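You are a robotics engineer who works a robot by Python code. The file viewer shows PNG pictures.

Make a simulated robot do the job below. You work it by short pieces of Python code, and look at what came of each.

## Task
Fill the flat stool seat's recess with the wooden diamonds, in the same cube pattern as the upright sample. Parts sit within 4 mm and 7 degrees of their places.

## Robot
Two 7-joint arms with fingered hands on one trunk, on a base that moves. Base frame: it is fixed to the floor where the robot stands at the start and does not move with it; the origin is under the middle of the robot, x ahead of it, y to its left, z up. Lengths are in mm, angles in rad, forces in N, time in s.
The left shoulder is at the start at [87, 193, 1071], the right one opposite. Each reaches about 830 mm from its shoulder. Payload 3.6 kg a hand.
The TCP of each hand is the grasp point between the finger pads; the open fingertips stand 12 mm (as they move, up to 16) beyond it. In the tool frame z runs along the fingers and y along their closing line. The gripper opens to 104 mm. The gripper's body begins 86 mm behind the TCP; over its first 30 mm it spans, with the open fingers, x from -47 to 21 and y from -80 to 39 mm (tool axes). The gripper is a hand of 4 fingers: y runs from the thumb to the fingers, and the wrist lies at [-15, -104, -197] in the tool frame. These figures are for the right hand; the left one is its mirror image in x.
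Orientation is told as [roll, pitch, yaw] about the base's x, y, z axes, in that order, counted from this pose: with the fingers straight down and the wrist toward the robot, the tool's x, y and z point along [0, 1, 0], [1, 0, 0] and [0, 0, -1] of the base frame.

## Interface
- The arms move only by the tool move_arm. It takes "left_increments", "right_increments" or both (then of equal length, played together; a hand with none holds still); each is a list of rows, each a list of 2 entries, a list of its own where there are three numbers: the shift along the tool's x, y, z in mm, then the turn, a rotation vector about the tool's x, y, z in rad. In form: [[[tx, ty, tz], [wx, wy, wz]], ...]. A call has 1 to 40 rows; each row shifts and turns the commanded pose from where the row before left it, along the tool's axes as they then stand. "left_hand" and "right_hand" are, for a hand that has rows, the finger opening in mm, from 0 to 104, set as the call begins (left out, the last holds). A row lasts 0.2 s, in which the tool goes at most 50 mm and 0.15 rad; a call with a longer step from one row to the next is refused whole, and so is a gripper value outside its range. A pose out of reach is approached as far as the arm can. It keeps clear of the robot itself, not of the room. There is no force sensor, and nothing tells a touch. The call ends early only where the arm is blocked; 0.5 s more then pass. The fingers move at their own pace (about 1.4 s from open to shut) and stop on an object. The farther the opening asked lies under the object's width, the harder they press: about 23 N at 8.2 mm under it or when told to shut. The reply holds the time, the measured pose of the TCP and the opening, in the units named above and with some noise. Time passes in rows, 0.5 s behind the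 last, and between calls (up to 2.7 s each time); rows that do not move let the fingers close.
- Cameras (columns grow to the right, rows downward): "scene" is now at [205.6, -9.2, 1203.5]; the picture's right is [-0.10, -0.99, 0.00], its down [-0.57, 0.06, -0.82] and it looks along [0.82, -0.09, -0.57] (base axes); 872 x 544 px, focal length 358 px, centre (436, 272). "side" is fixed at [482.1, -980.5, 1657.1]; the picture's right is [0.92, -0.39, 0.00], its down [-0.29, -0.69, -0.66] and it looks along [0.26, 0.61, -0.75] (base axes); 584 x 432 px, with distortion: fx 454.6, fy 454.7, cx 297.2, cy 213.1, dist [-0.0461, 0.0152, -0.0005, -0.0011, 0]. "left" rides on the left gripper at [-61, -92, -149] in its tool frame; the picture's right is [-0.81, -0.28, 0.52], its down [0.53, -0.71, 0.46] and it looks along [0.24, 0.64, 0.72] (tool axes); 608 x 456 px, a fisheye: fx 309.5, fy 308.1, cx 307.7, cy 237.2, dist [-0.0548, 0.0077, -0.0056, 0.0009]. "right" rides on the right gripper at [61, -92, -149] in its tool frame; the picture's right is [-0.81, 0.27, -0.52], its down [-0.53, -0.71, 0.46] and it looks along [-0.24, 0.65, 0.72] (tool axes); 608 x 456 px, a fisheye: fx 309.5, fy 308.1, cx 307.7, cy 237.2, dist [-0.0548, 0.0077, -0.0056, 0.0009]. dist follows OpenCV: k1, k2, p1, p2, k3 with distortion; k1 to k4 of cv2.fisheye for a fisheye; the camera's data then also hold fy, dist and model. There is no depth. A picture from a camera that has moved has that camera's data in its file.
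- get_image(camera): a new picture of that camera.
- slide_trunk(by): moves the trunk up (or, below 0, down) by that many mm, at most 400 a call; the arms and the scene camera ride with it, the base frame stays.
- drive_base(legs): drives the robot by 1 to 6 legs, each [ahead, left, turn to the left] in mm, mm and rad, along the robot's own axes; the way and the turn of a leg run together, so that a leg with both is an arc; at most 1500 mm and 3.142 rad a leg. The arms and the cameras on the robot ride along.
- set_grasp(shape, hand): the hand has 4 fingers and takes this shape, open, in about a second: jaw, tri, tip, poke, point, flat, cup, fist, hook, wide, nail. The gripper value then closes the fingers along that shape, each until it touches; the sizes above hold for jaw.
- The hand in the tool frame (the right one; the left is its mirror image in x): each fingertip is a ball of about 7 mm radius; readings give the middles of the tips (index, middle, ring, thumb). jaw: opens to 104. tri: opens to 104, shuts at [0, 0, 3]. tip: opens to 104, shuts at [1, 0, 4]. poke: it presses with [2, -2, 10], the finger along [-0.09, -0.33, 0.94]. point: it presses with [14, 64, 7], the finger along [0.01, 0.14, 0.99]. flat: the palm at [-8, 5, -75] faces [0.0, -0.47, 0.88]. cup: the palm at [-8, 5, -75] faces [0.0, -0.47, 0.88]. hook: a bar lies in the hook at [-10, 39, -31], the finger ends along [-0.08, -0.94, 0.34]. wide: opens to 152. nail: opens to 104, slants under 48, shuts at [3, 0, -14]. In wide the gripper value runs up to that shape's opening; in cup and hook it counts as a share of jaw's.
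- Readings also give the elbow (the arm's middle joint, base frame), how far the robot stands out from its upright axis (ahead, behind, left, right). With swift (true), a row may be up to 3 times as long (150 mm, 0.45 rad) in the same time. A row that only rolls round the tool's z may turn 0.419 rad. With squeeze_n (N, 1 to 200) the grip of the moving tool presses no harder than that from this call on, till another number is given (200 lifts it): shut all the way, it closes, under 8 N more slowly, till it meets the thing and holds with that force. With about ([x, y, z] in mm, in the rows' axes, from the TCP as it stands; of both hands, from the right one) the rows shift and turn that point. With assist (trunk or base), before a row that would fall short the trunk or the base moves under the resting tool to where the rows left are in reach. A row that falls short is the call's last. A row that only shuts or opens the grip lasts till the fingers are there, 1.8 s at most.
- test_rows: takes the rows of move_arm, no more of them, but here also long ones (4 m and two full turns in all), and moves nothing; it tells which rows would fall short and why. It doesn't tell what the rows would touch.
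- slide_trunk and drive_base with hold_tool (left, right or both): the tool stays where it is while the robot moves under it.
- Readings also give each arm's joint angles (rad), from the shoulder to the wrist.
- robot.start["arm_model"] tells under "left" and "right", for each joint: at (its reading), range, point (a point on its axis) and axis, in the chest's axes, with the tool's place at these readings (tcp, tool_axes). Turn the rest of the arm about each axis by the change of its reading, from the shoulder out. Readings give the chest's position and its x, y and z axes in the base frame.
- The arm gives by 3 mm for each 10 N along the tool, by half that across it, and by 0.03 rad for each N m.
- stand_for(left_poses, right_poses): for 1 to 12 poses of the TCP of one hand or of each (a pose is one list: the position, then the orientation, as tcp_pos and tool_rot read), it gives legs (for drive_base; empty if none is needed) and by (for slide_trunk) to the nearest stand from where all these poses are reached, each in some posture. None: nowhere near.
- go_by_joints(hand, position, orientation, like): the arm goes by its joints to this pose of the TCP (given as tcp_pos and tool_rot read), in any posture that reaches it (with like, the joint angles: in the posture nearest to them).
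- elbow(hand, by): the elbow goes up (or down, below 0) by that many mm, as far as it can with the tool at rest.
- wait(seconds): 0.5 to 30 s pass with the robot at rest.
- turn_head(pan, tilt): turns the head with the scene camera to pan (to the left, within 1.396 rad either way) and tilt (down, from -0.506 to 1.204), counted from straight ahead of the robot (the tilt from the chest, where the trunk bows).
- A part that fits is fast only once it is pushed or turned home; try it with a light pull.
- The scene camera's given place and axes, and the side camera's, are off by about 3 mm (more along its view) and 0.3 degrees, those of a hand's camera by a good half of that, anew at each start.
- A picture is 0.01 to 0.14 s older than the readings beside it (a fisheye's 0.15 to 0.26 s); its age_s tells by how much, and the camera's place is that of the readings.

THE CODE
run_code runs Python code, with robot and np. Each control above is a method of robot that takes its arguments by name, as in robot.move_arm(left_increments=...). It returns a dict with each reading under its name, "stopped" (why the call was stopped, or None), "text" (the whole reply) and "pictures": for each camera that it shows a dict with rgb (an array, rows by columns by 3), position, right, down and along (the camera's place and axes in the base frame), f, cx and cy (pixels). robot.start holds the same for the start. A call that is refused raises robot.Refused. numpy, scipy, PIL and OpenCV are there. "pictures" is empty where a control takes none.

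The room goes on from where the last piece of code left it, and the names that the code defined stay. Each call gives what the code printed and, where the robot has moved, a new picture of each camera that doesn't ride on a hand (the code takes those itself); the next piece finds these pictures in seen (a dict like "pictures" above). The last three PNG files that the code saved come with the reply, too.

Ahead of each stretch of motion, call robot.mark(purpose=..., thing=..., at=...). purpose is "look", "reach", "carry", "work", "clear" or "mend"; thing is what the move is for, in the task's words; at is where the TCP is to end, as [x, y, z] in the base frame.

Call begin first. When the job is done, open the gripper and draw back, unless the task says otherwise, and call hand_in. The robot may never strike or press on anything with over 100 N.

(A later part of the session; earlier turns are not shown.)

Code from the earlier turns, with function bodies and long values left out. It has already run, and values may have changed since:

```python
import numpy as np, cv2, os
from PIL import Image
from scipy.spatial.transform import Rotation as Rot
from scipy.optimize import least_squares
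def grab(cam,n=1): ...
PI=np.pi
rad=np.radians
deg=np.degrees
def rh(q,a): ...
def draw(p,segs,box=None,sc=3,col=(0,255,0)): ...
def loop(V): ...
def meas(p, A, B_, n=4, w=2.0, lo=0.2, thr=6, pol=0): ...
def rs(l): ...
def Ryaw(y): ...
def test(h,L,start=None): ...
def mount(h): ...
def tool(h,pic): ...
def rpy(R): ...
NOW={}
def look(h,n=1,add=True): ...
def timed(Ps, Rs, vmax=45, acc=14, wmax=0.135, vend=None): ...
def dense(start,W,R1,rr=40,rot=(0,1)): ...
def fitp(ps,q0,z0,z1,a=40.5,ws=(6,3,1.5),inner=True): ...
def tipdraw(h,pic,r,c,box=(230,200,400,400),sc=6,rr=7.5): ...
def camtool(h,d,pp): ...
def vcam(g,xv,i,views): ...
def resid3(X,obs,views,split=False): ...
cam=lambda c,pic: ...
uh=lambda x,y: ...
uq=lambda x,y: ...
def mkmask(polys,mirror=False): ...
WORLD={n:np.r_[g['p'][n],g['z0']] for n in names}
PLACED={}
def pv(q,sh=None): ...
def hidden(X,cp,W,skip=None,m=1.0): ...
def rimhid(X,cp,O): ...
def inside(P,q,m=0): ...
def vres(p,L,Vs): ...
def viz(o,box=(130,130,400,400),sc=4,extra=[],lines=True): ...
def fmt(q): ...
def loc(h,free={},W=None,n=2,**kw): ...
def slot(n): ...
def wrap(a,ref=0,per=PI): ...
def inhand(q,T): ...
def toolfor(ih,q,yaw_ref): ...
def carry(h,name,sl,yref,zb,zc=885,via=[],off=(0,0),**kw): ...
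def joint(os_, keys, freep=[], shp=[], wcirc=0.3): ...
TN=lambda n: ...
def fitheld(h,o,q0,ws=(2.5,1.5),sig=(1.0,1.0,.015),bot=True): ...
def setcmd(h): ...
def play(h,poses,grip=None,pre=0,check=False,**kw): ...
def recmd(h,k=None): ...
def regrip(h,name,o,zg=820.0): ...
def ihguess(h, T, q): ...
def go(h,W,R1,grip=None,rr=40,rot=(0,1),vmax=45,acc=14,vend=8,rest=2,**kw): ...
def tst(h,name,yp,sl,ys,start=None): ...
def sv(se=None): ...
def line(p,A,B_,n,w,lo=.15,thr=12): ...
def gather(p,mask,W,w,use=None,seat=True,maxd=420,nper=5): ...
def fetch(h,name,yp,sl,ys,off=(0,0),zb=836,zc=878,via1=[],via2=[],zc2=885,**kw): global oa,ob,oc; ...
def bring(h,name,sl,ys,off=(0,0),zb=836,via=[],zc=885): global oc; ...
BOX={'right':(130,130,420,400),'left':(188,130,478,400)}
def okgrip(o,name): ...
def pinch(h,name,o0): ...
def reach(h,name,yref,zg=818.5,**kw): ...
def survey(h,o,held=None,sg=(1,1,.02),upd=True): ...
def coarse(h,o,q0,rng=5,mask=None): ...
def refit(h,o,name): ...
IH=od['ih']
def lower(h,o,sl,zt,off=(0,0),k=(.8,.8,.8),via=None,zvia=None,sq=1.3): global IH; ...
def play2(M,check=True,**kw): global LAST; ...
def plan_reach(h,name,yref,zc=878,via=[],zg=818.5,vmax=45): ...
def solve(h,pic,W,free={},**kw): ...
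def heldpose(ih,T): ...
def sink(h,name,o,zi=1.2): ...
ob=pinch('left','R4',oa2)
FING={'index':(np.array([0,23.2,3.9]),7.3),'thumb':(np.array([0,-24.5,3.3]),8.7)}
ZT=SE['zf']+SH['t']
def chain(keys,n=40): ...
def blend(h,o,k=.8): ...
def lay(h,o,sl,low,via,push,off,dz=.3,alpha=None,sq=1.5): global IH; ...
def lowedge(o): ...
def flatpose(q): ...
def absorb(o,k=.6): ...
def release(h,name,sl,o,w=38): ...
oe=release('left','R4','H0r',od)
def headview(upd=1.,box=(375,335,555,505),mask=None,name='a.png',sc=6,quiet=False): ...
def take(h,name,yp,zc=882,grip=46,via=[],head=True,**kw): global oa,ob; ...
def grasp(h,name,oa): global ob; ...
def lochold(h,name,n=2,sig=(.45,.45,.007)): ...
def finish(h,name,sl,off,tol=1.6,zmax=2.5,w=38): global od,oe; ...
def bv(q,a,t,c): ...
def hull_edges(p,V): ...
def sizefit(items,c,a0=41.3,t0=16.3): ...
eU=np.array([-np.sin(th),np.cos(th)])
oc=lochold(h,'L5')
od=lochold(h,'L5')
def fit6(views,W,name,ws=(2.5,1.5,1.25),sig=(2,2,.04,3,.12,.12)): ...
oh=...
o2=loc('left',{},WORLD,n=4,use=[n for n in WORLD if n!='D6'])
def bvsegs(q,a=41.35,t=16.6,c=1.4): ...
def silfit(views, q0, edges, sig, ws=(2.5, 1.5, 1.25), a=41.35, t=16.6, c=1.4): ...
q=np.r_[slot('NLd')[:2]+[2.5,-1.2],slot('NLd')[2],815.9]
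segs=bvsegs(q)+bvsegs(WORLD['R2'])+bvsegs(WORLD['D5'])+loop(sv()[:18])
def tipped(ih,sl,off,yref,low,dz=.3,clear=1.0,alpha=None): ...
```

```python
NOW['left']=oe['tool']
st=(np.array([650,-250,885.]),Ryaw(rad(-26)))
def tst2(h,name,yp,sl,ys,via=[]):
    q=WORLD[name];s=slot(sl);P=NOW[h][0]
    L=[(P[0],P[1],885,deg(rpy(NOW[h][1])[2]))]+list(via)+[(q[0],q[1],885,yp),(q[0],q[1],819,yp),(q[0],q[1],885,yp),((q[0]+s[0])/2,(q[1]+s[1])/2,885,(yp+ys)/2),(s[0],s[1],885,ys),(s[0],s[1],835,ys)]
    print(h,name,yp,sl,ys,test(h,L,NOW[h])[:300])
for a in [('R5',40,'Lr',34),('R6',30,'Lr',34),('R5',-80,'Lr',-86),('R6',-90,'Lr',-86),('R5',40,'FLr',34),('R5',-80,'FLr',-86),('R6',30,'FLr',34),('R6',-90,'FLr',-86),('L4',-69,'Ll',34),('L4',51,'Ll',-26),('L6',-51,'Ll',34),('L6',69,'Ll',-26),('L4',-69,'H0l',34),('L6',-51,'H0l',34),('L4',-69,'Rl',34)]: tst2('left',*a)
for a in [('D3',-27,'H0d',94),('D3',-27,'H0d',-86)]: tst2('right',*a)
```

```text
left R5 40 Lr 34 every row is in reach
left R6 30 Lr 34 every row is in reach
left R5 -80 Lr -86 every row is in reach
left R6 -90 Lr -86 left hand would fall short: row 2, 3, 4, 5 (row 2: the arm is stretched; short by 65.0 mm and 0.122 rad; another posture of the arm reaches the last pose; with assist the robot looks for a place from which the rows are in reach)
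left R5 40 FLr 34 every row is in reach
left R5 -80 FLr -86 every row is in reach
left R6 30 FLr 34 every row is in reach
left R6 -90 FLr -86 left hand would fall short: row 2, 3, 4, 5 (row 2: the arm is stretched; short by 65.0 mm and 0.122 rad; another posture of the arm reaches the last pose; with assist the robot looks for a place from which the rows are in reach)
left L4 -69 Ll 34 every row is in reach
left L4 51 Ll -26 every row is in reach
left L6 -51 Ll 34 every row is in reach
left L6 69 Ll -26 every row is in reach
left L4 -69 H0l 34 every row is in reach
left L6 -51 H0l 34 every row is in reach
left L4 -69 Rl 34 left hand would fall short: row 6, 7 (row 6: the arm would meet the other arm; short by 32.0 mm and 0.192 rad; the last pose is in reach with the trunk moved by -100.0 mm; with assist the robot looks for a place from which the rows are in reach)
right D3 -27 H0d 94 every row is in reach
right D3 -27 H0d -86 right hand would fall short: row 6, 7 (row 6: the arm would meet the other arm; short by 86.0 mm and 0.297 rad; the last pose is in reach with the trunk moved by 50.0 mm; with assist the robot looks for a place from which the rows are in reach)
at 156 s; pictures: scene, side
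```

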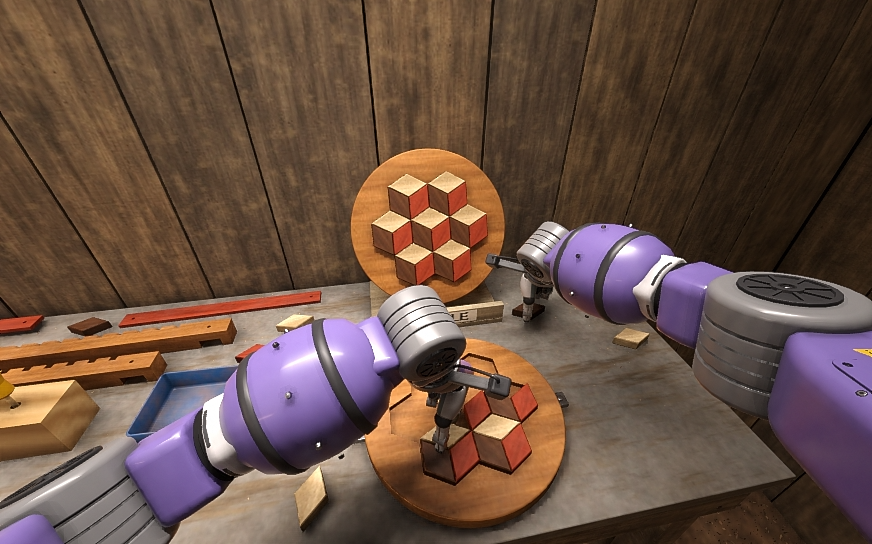

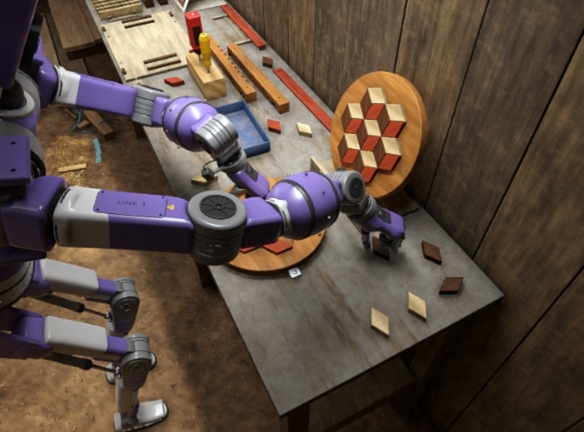

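```python
print(take('left','R6',30,zc=884,via=[(600,230,888)]))
Image.fromarray(viz(ob,BOX['left'],3)).save('b.png')
```

```text
left tcp [630.3 421.6 819.5] rpy [-0.25 -0.16 30.24] vs aim [0.4 0.9 1.3] [-0.25 -0.16  0.09] vs cmd [0.4 0.9 1.3] d [ 1.   1.9 -0.2] rms 0.2 23 {'R6': 18, 'seat': 0} {'R6': 0.18}
   piece [630.2 420.6 -30.  800.6] map [629.2 420.3 -29.9 800.6] in tool [-0.8 -0.6  2.5] elbow [286.9, 301.2, 1147.3] [0.812, 1.557, -0.805, 1.382, 1.246, -0.503, 0.63]
   head: NRr [ 0.1 -1.6] -1.0 (20,0.23); NRd [ 1.3 -1.4] -2.7 (15,0.33); NLr [ 1.1 -1.7] 0.3 (20,0.24); NRl [ 0.2 -1. ] 0.7 (20,0.09); Rd [ 0.6 -1.1] -0.1 (20,0.47); Rr [ 1.2 -1.6] 0.5 (20,0.39); H0r [ 1.7 -0.6] 1.3 (24,0.15); NLd [ 1.2 -0.2] 0.3 (21,0.28); NLl [ 2.6 -0.8] -0.4 (20,0.17)
left tcp [630.4 421.6 819.3] rpy [-0.22 -0.2  30.22] vs aim [ 0.1  0.  -0.2] [ 0.02 -0.04 -0.01] vs cmd [0.6 0.9 1.1] d [ 1.   1.8 -0.6] rms 0.24 5 {'seat': 0} {}
   pinched 31.2 [629.8 420.4 -30.  800.6] [629.9 420.4 -30.2 800.6] 41 0.23 in tool [-0.8 -1.1  2.3] [-0.6, 22.9, 5.3] [-0.1, -24.1, 3.5]
True
at 162 s; pictures: scene, side, a.png, b.png
```

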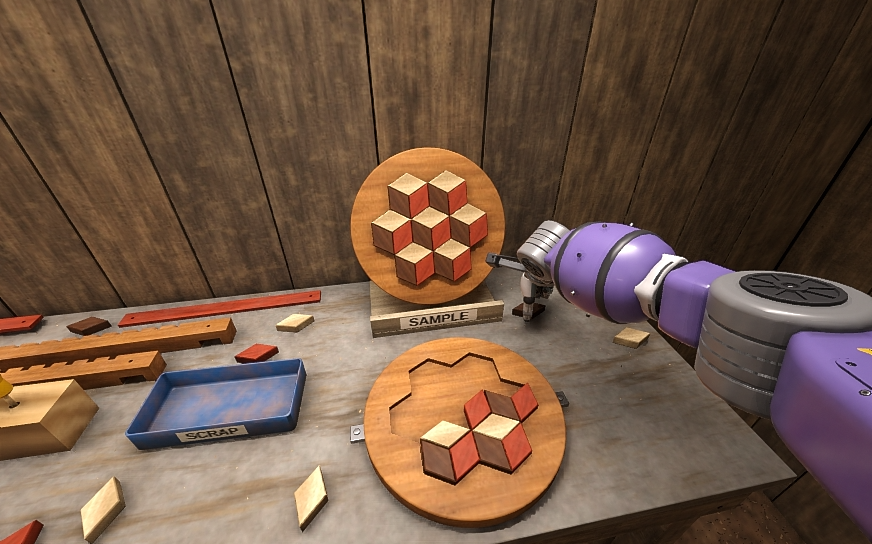

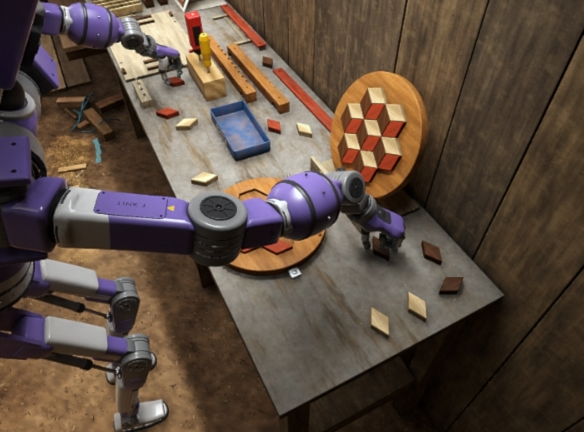

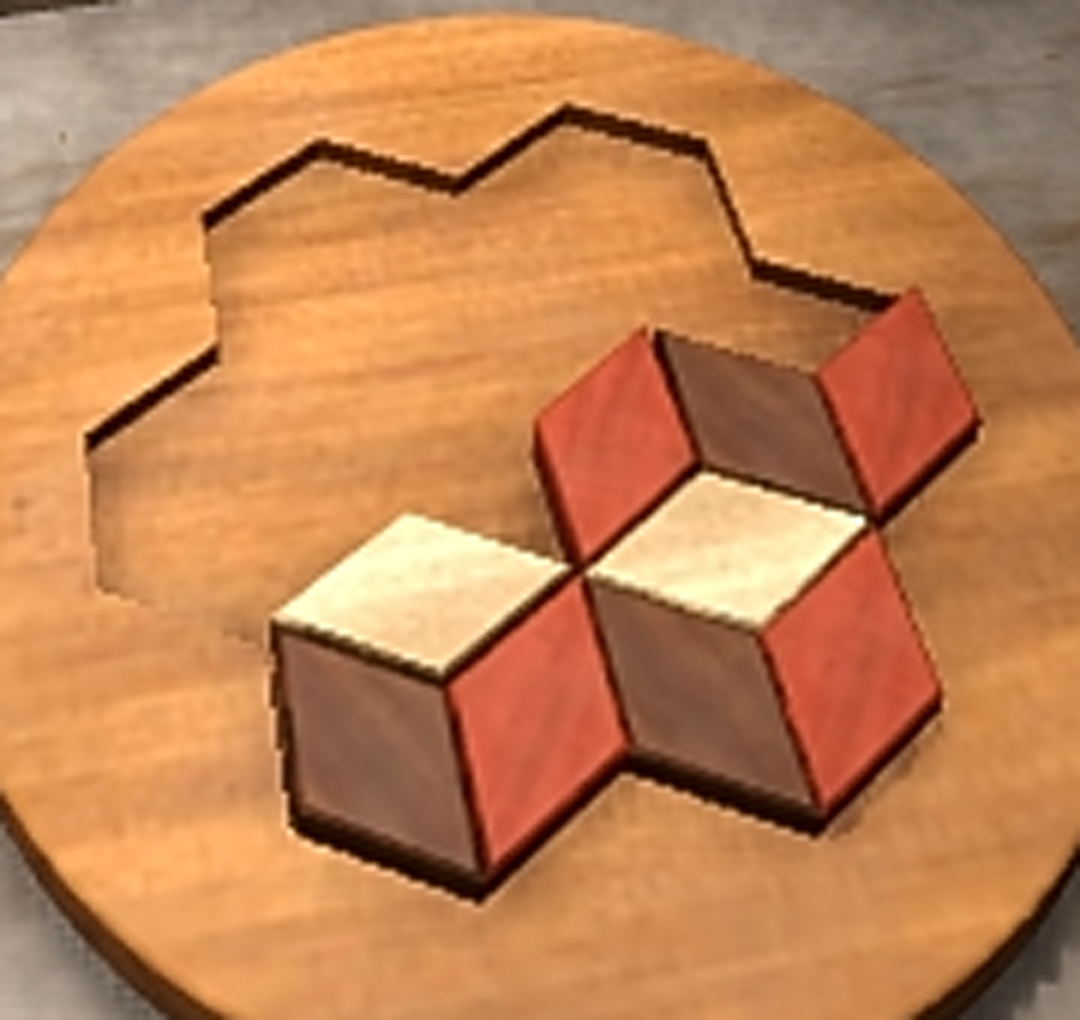

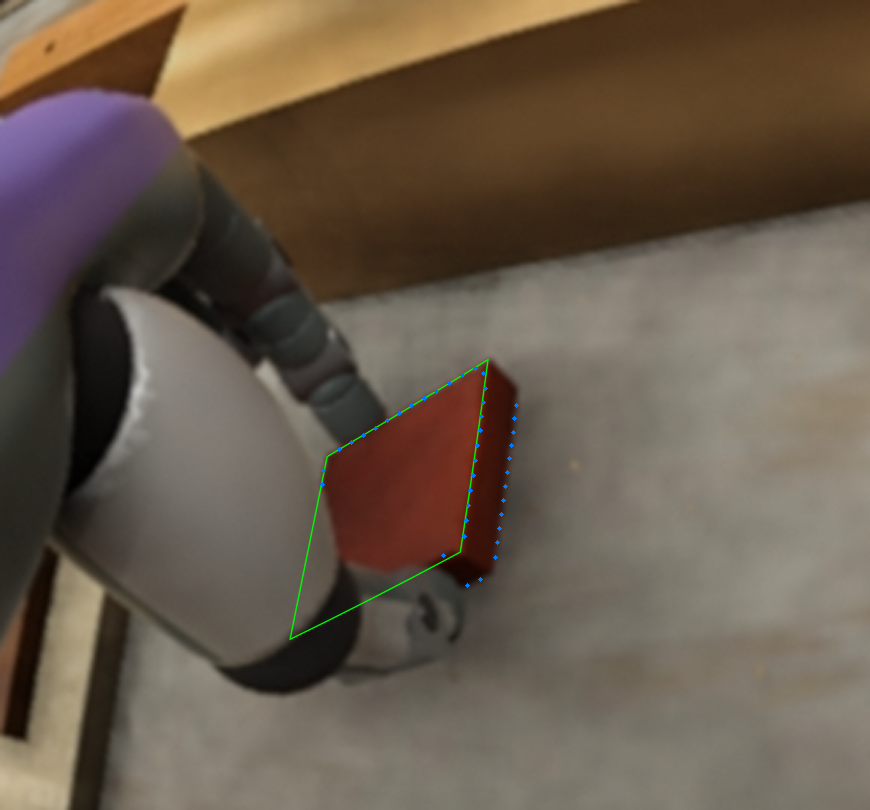

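```python
IHS={'left':IH}
def xy(**k):
    A={'u':94.3,'p':34.3,'m':-25.7};M=np.array([[np.cos(rad(A[n])),np.sin(rad(A[n]))] for n in k]);return np.linalg.solve(M,np.array(list(k.values()),float))
def upm(W=None,bias=0):
    W=W or WORLD;M=np.array([[np.cos(rad(a)),np.sin(rad(a))] for a in(94.3,34.3,-25.7)])
    return '; '.join('%s u%.1f p%.1f m%.1f r%.1f'%(PLACED[n],*(M@(W[n][:2]-slot(PLACED[n])[:2]-[bias,0])),deg(wrap(W[n][2]-slot(PLACED[n])[2]))) for n in PLACED)
print(upm(bias=.6))
r=robot.get_image(camera='right');print(r['text'][:200])
oR=loc('right',{'D3':(2,2,.05)},ws=(4,2,1.5));print(inhand(oR['W']['D3'],oR['tool'])[0])
robot.mark(purpose='reach',thing=TN('D3'),at=[round(float(v),1) for v in NOW['right'][0]])
if grasp('right','D3',oR): bring('right','D3','H0d',94,off=(7.5,4),zb=836.5,zc=886)
```

```text
NRr u-1.6 p-1.3 m0.2 r-1.0; NRd u-1.4 p-0.2 m1.2 r-2.7; NLr u-1.8 p-0.6 m1.2 r0.3; NRl u-1.0 p-0.9 m0.1 r0.7; Rd u-1.1 p-0.6 m0.4 r-0.1; Rr u-1.6 p-0.4 m1.2 r0.5; H0r u-0.7 p0.6 m1.3 r1.3; NLd u-0.2 p0.4 m0.6 r0.3; NLl u-1.0 p1.2 m2.2 r-0.4
taken
right tcp [ 914.9 -464.1  818.6] rpy [ -0.04  -0.19 -26.88] vs aim [-0.   0.2 -0. ] [ 0.02  0.01 -0.  ] vs cmd [-0.9 -0.6 -0. ] d [-1.3 -0.4 -0.9] rms 0.22 50 {'D3': 11, 'seat': 1} {'D3': 0.17}
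[1.10559871 0.15468472 1.59672006]
right tcp [ 914.9 -464.2  818.6] rpy [ -0.04  -0.19 -26.89] vs aim [ 0.  -0.1  0. ] [ 0.   -0.   -0.01] vs cmd [-0.9 -0.7 -0. ] d [-1.2 -0.3 -0.9] rms 0.23 39 {'seat': 1} {}
   pinched 33.6 [ 914.7 -462.7   92.6  800.6] [ 916.  -463.1   92.6  800.6] 33 0.19 in tool [1.4 0.5 1.6] [0.8, 23.5, 4.6] [0.5, -22.4, 3.2]
   elbow [506.6, -566.9, 1091.6] [1.759, 0.679, -1.482, 1.545, 1.855, -1.038, -0.956]
right tcp [ 689.1 -265.3  855.3] rpy [ 0.29 -0.03 94.93] vs aim [-0.3  1.   0.7] [ 0.29 -0.03  0.17] d [ 0.   2.4 -1. ] rms 0.35 291
   held [ 687.9 -265.  -145.7  837.2   -0.2    0.3] slip [ 0.3 -0.1 -0.2] 27 0.44 w 33.6 [0.8, 23.5, 4.6] [0.5, -22.4, 3.2]
   hover err [7.5 4.8] -0.0
at 169 s; pictures: scene, side, b.png
```

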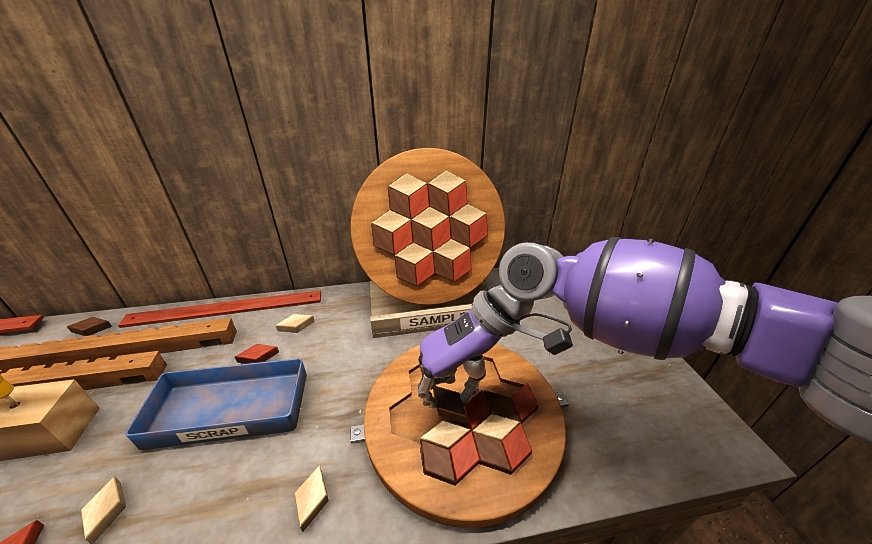

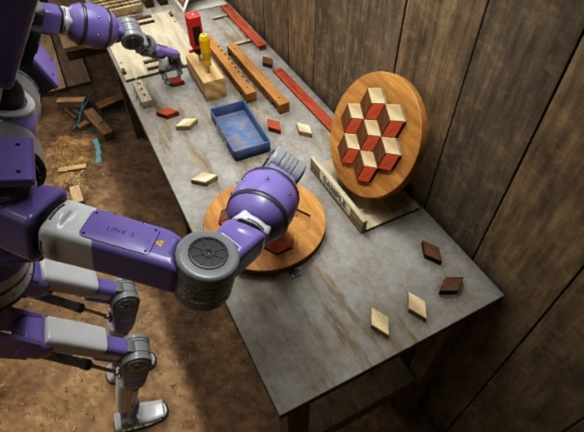

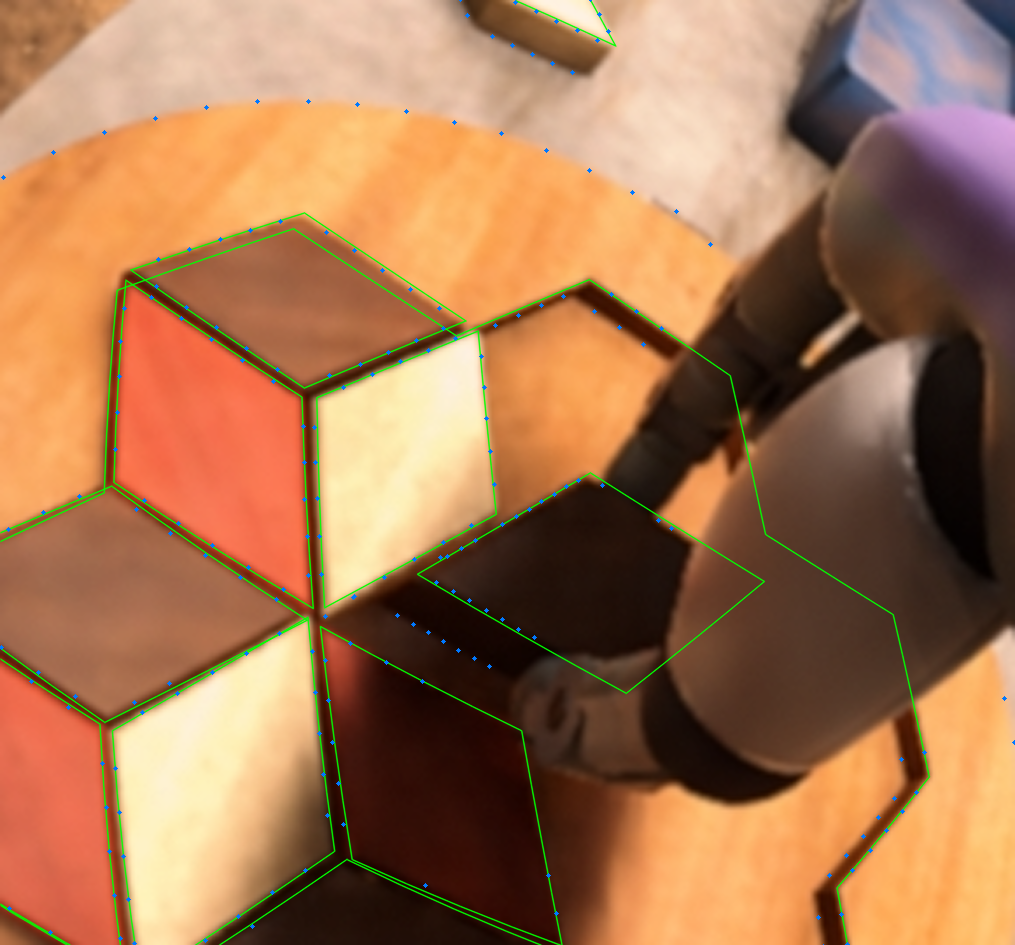

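```python
off=xy(u=-.8,m=-.2);print(off)
lay('right',oc,'H0d','index',via=(7,4),push=xy(u=-1.8,m=-.9),off=off)
print(finish('right','D3','H0d',off))
```

```text
[-0.63088714 -0.84969489]
   tilt 16.0 low finger at 821.1
right tcp [ 681.  -265.4  837.7] rpy [ 0.09 15.85 95.05] vs aim [ 0.4 -0.2 -0.9] [-0.11 -0.15  0.04] d [ 0.4  1.6 -1.5] rms 0.4 260
   held [ 679.8 -265.9 -145.8  819.6  -16.    -1.3] slip [ 0.  -0.2 -0.1] 17 0.26 w 35.2 [-0.4, 24.4, 3.3] [1.0, -24.3, 2.6]
   would land [-0.2 -1.3] -0.1 corners [-0.6 -0.5  9.1  9.2]
right tcp [ 680.7 -265.2  837.6] rpy [ 0.05 15.8  95.  ] vs aim [-0.3  0.2 -0. ] [-0.04 -0.05 -0.05] vs cmd [-0.2  0.8 -0.4] d [ 0.1  1.7 -1.2] rms 0.35 242 {'seat': 75} {}
   released D3 H0d [ 681.2 -266.9 -145.9  815.9] 5 0.22 err [0.7 3. ] -0.2 moved (tool x,y) [-1.3  4. ] 36.8 [0.3, 25.0, 4.3] [-0.2, -26.5, 2.6]
    {'NRr': [0.4, -0.9], 'NRd': [-0.5, -1.1], 'NLr': [-0.3, -0.5], 'NRl': [-0.4, -1.4], 'Rd': [1.0, -0.7], 'Rr': [1.4, -1.3], 'H0r': [0.0, -1.1], 'NLd': [-1.4, 0.3], 'NLl': [0.9, -2.0], 'H0d': [0.7, 3.0]}
True
at 172 s; pictures: scene, side, c.png
```

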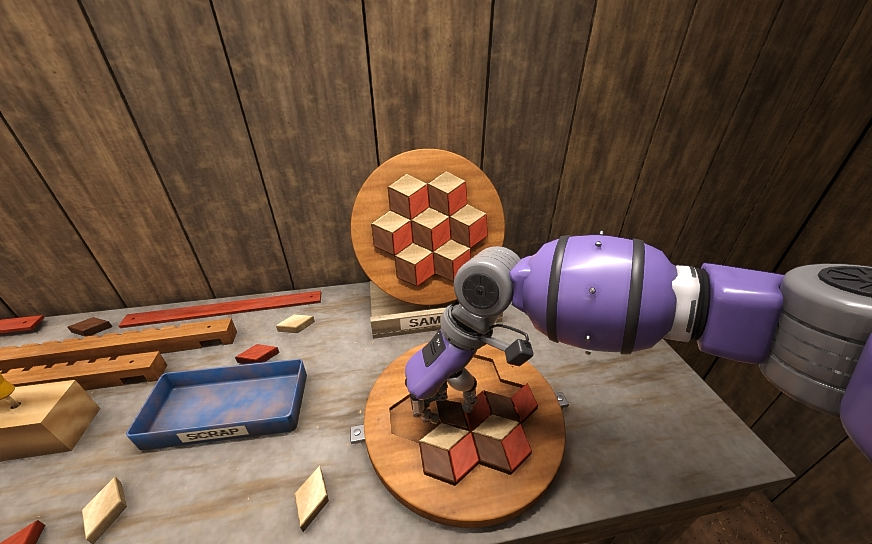

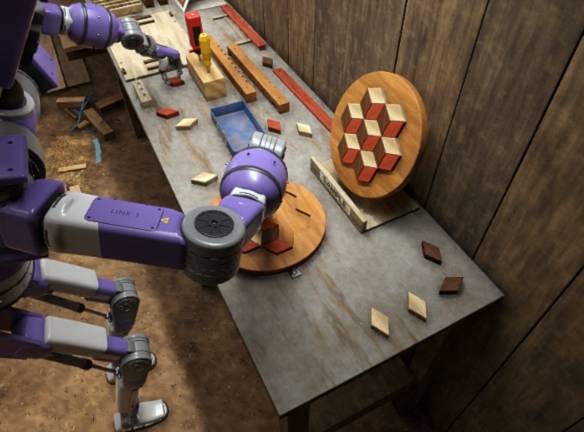

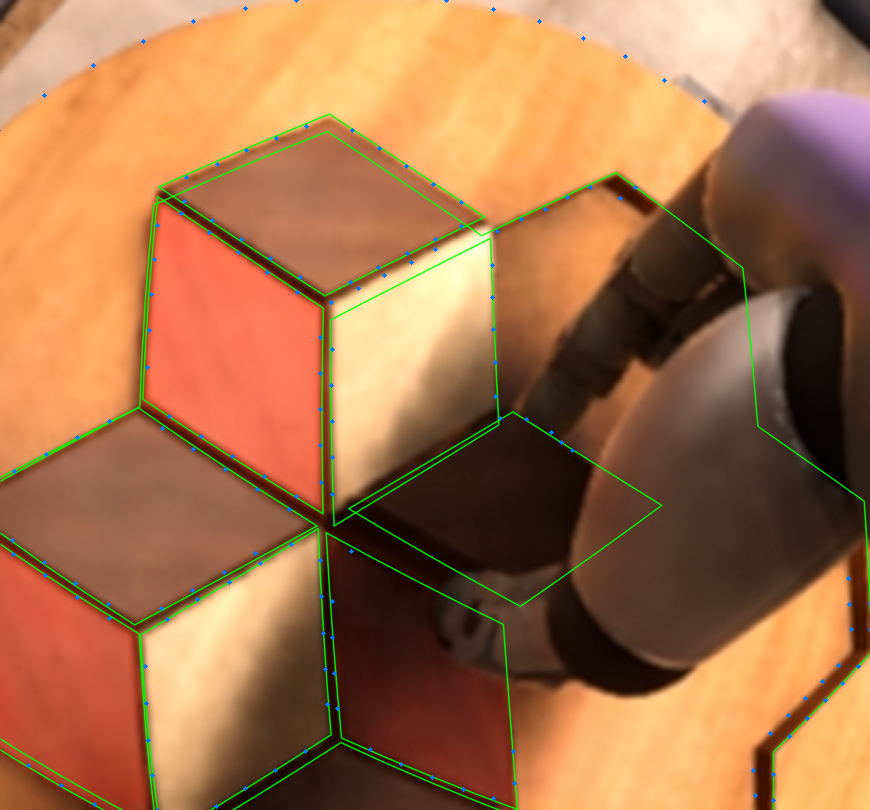

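```python
def bright(p,box,sc,segs=[],gam=.45):
    p=dict(p);p['rgb']=(255*(p['rgb']/255.)**gam).astype(np.uint8);return draw(p,segs,box,sc)
pr=grab('right',6);c=dict(oe['c']);c['rgb']=pr['rgb']
bx=(225,250,365,370)
Image.fromarray(np.concatenate([bright(od['c'],bx,5),bright(c,bx,5)],1)).save('a.png')
ps=grab('scene',5);Image.fromarray(bright(ps,(410,375,500,450),11,gam=.6)).save('b.png')
print(pr['raw'][-1].keys())
```

```text
dict_keys(['stopped', 'text', 'taken', 'pictures'])
at 172 s; pictures: a.png, b.png
```

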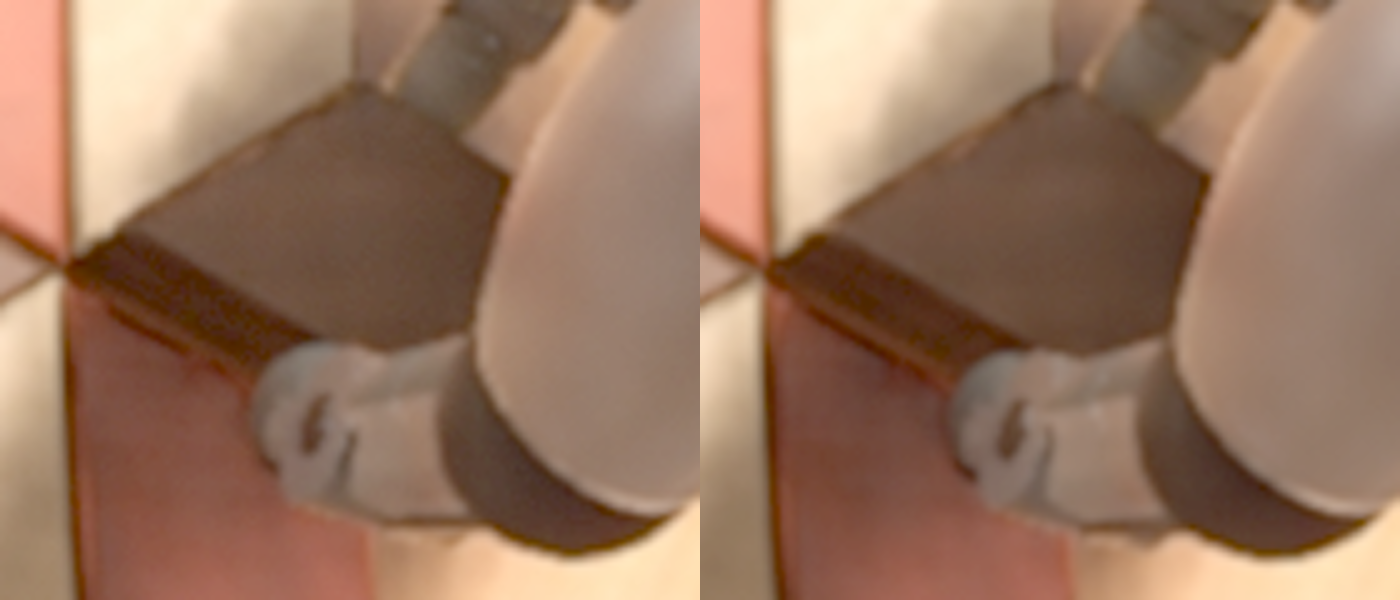

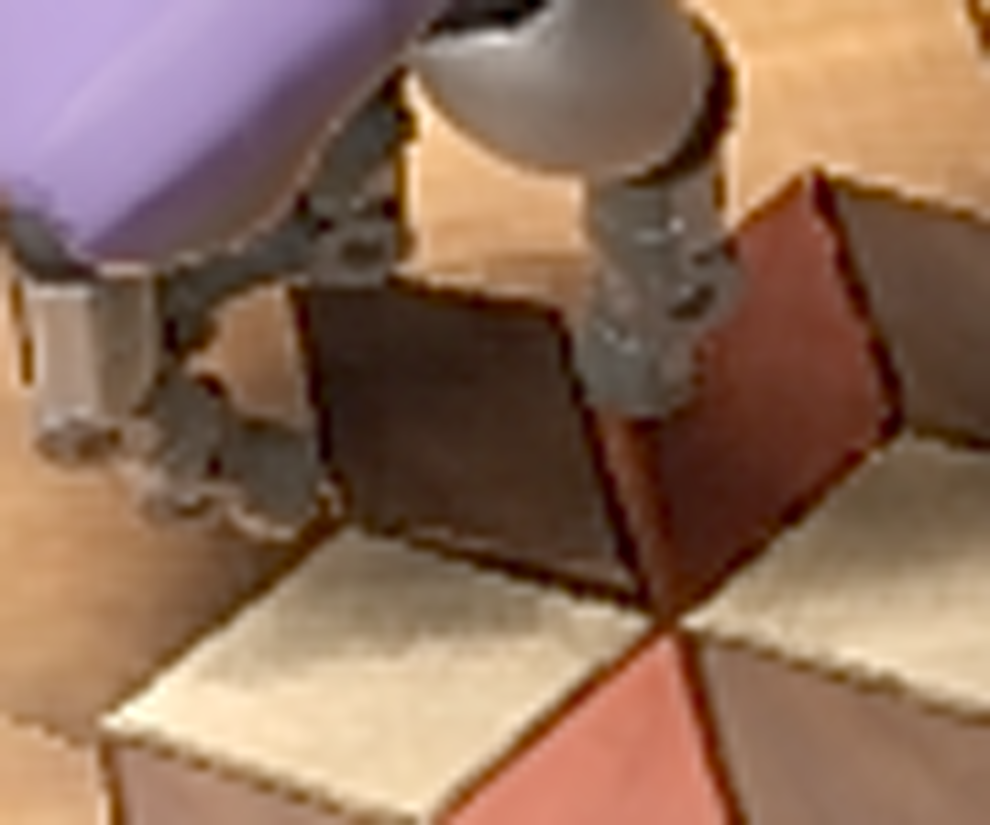

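```python
h='right';P,R=oe['tool'];NOW[h]=(P,R);U=np.r_[eU,0];Zv=np.array([0,0,1.])
Pe=P+U*9.3-Zv*1.2
robot.mark(purpose='work',thing=TN('D3'),at=[round(float(v),1) for v in Pe])
r=go(h,[P+Zv*9,P+Zv*9.5+U*11.5,Pe],rpy(R),rr=3,vmax=6,acc=3.5,vend=1.5,rest=2)
WORLD['D3']=np.r_[slot('H0d')[:2]+[0,-.5],slot('H0d')[2:]]
o2=loc(h,{},WORLD,n=4);print(r['right_fingertips'],upm(o2['W']))
Image.fromarray(bright(o2['c'],(205,230,365,390),6,sum([loop(pv(WORLD[n])[:4]) for n in ['D3']],[]))).save('a.png')
ps=grab('scene',5);Image.fromarray(bright(ps,(410,375,500,450),11,gam=.6)).save('b.png')
```

```text
right tcp [ 678.5 -256.4  836.8] rpy [ 0.03 15.75 95.05] vs aim [-1.4 -0.5  0.4] [-0.02 -0.05  0.04] vs cmd [-1.5  0.4 -0. ] d [-0.2  2.4 -0.7] rms 0.35 259 {'seat': 74} {}
[[0.5, 25.7, 4.2], [-8.7, -3.3, -46.9], [-25.3, -7.0, -55.2], [-1.1, -26.4, 3.0]] NRr u-1.3 p-0.2 m1.0 r0.2; NRd u-1.0 p-1.2 m-0.2 r-0.2; NLr u-0.7 p-0.5 m0.2 r-0.3; NRl u-1.6 p-1.2 m0.3 r1.3; Rd u-0.9 p0.4 m1.3 r1.1; Rr u-1.8 p-0.1 m1.6 r0.1; H0r u-1.2 p-0.6 m0.7 r1.3; NLd u0.2 p-1.2 m-1.3 r0.5; NLl u0.5 p-0.6 m-1.0 r0.7; H0d u1.3 p0.3 m-1.0 r-0.7
at 175 s; pictures: scene, side, a.png, b.png
```

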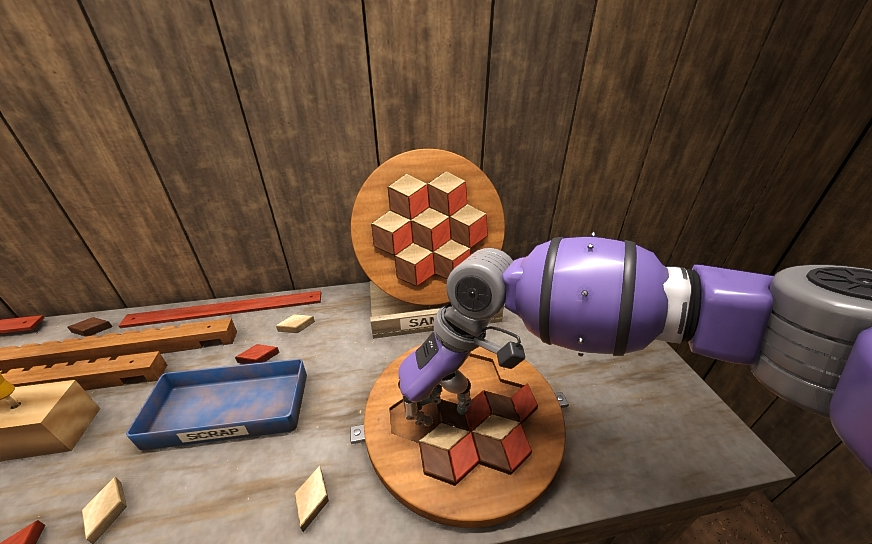

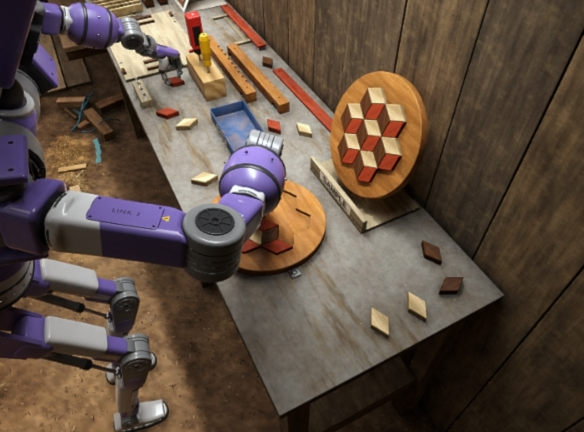

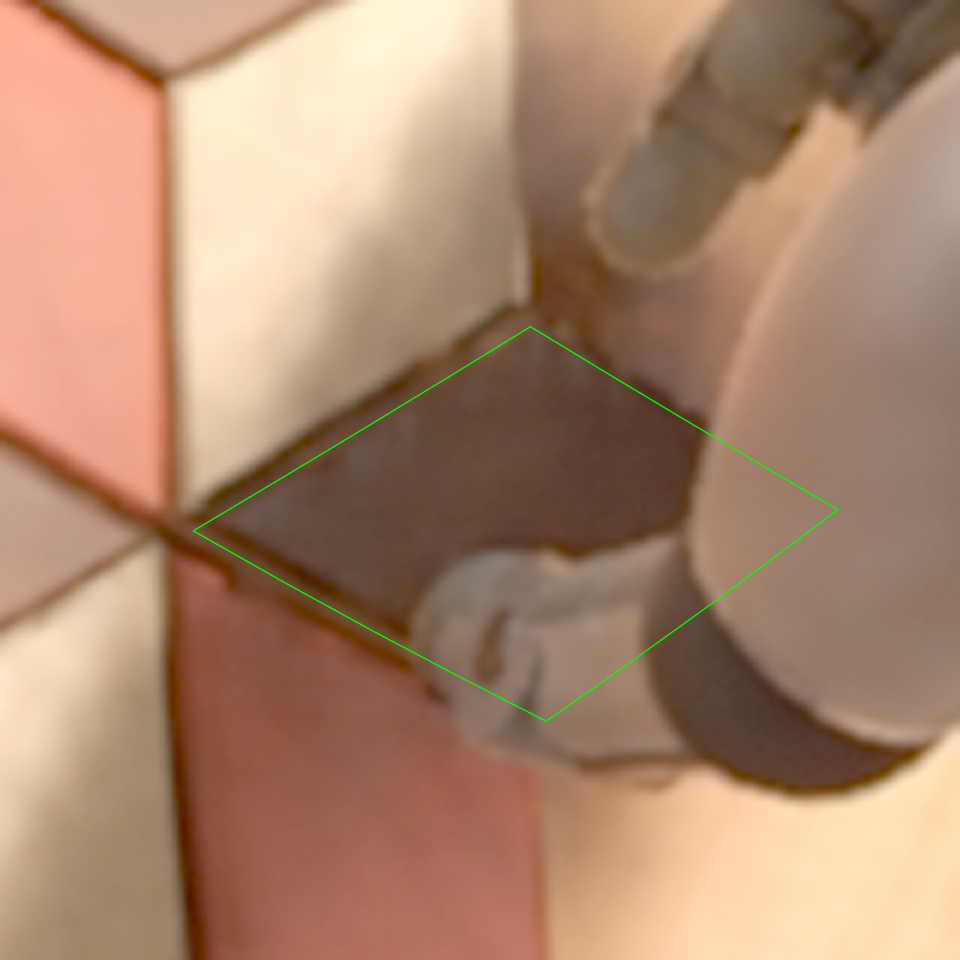

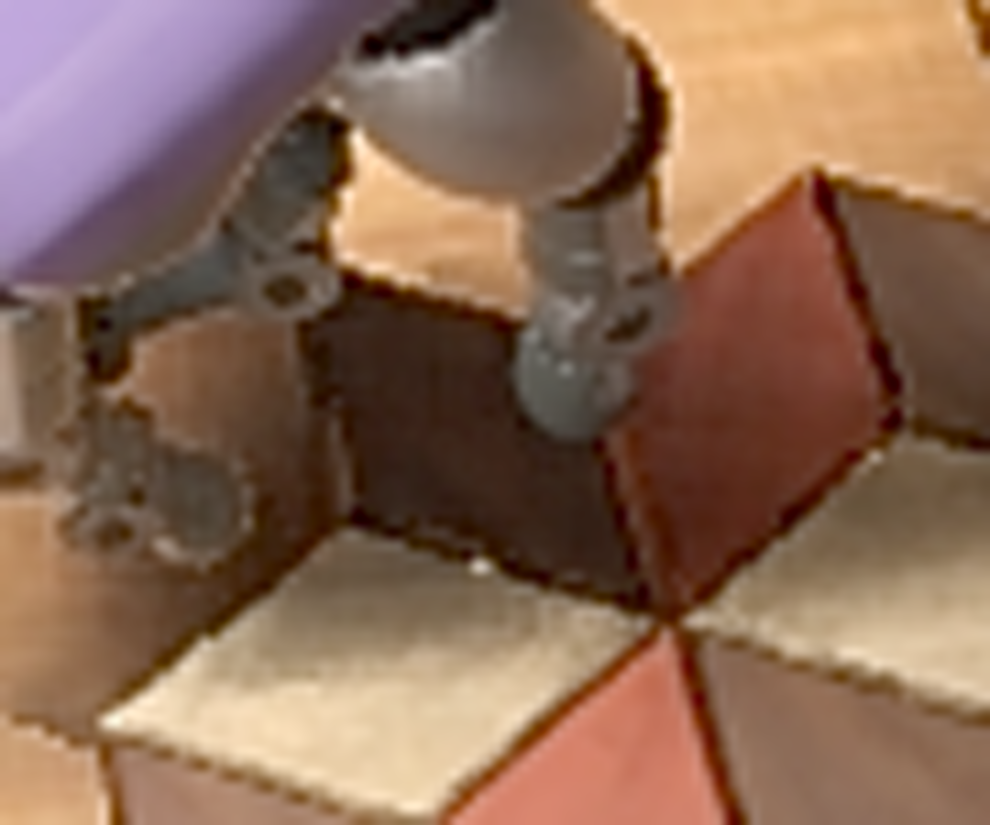

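```python
WORLD['D3'][:3]=o2['W']['D3'][:3]
tst2('right','L2',31,'Rl',34)
print(take('right','L2',31,zc=880));IHS['right']=IH
print(upm(bias=.6))
Image.fromarray(viz(ob,BOX['right'],3)).save('b.png')
```

```text
right L2 31 Rl 34 every row is in reach
right tcp [ 817.  -630.5  818.8] rpy [-0.2  -0.1  31.19] vs aim [ 0.4 -0.9  0.6] [-0.2  -0.1   0.03] vs cmd [ 0.4 -0.9  0.6] d [-0.7  0.7 -0.6] rms 0.19 79 {'L2': 14, 'seat': 34} {'L2': 0.26}
   piece [ 815.7 -629.6   90.3  800.6] map [ 815.9 -629.7   91.2  800.6] in tool [ 1.5 -0.6  1.7] elbow [467.5, -612.8, 1087.7] [1.649, 0.853, -1.3, 0.672, 1.986, -0.904, -1.0]
   head: NRr [-0.  -1.5] -0.9 (20,0.22); NRd [ 0.2 -1.3] -2.0 (18,0.51); NLr [-0.1 -0.9] 0.0 (20,0.26); NRl [ 0.2 -1.2] 1.2 (20,0.13); Rd [ 0.9 -1.2] 0.6 (20,0.45); Rr [ 0.8 -1.7] -0.0 (19,0.28); H0r [ 0.9 -1.3] 1.1 (20,0.25); NLd [-1.3 -0.1] 0.2 (19,0.46); NLl [0.  0.1] 0.5 (20,0.15); H0d [0.8 1.1] 0.2 (24,0.34)
right tcp [ 816.8 -630.6  819.1] rpy [-0.25 -0.1  31.22] vs aim [-0.2 -0.1  0.3] [-0.05 -0.    0.03] vs cmd [ 0.2 -1.   0.9] d [-0.9  0.8 -0.4] rms 0.18 65 {'seat': 34} {}
   pinched 33.7 [ 815.6 -629.7   90.3  800.6] [ 816.7 -628.6   91.4  800.6] 39 0.22 in tool [1.8 0.9 2.1] [0.6, 24.3, 4.5] [-0.5, -23.3, 3.1]
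pinch needs a look
False
NRr u-1.4 p-1.4 m0.0 r-0.9; NRd u-1.2 p-1.0 m0.2 r-2.0; NLr u-0.9 p-1.1 m-0.2 r0.0; NRl u-1.2 p-1.1 m0.1 r1.2; Rd u-1.2 p-0.4 m0.7 r0.6; Rr u-1.7 p-0.8 m1.0 r-0.0; H0r u-1.3 p-0.5 m0.9 r1.1; NLd u0.1 p-1.6 m-1.7 r0.2; NLl u0.2 p-0.4 m-0.6 r0.5; H0d u1.1 p0.8 m-0.3 r0.2
at 180 s; pictures: scene, side, a.png, c.png, b.png
```

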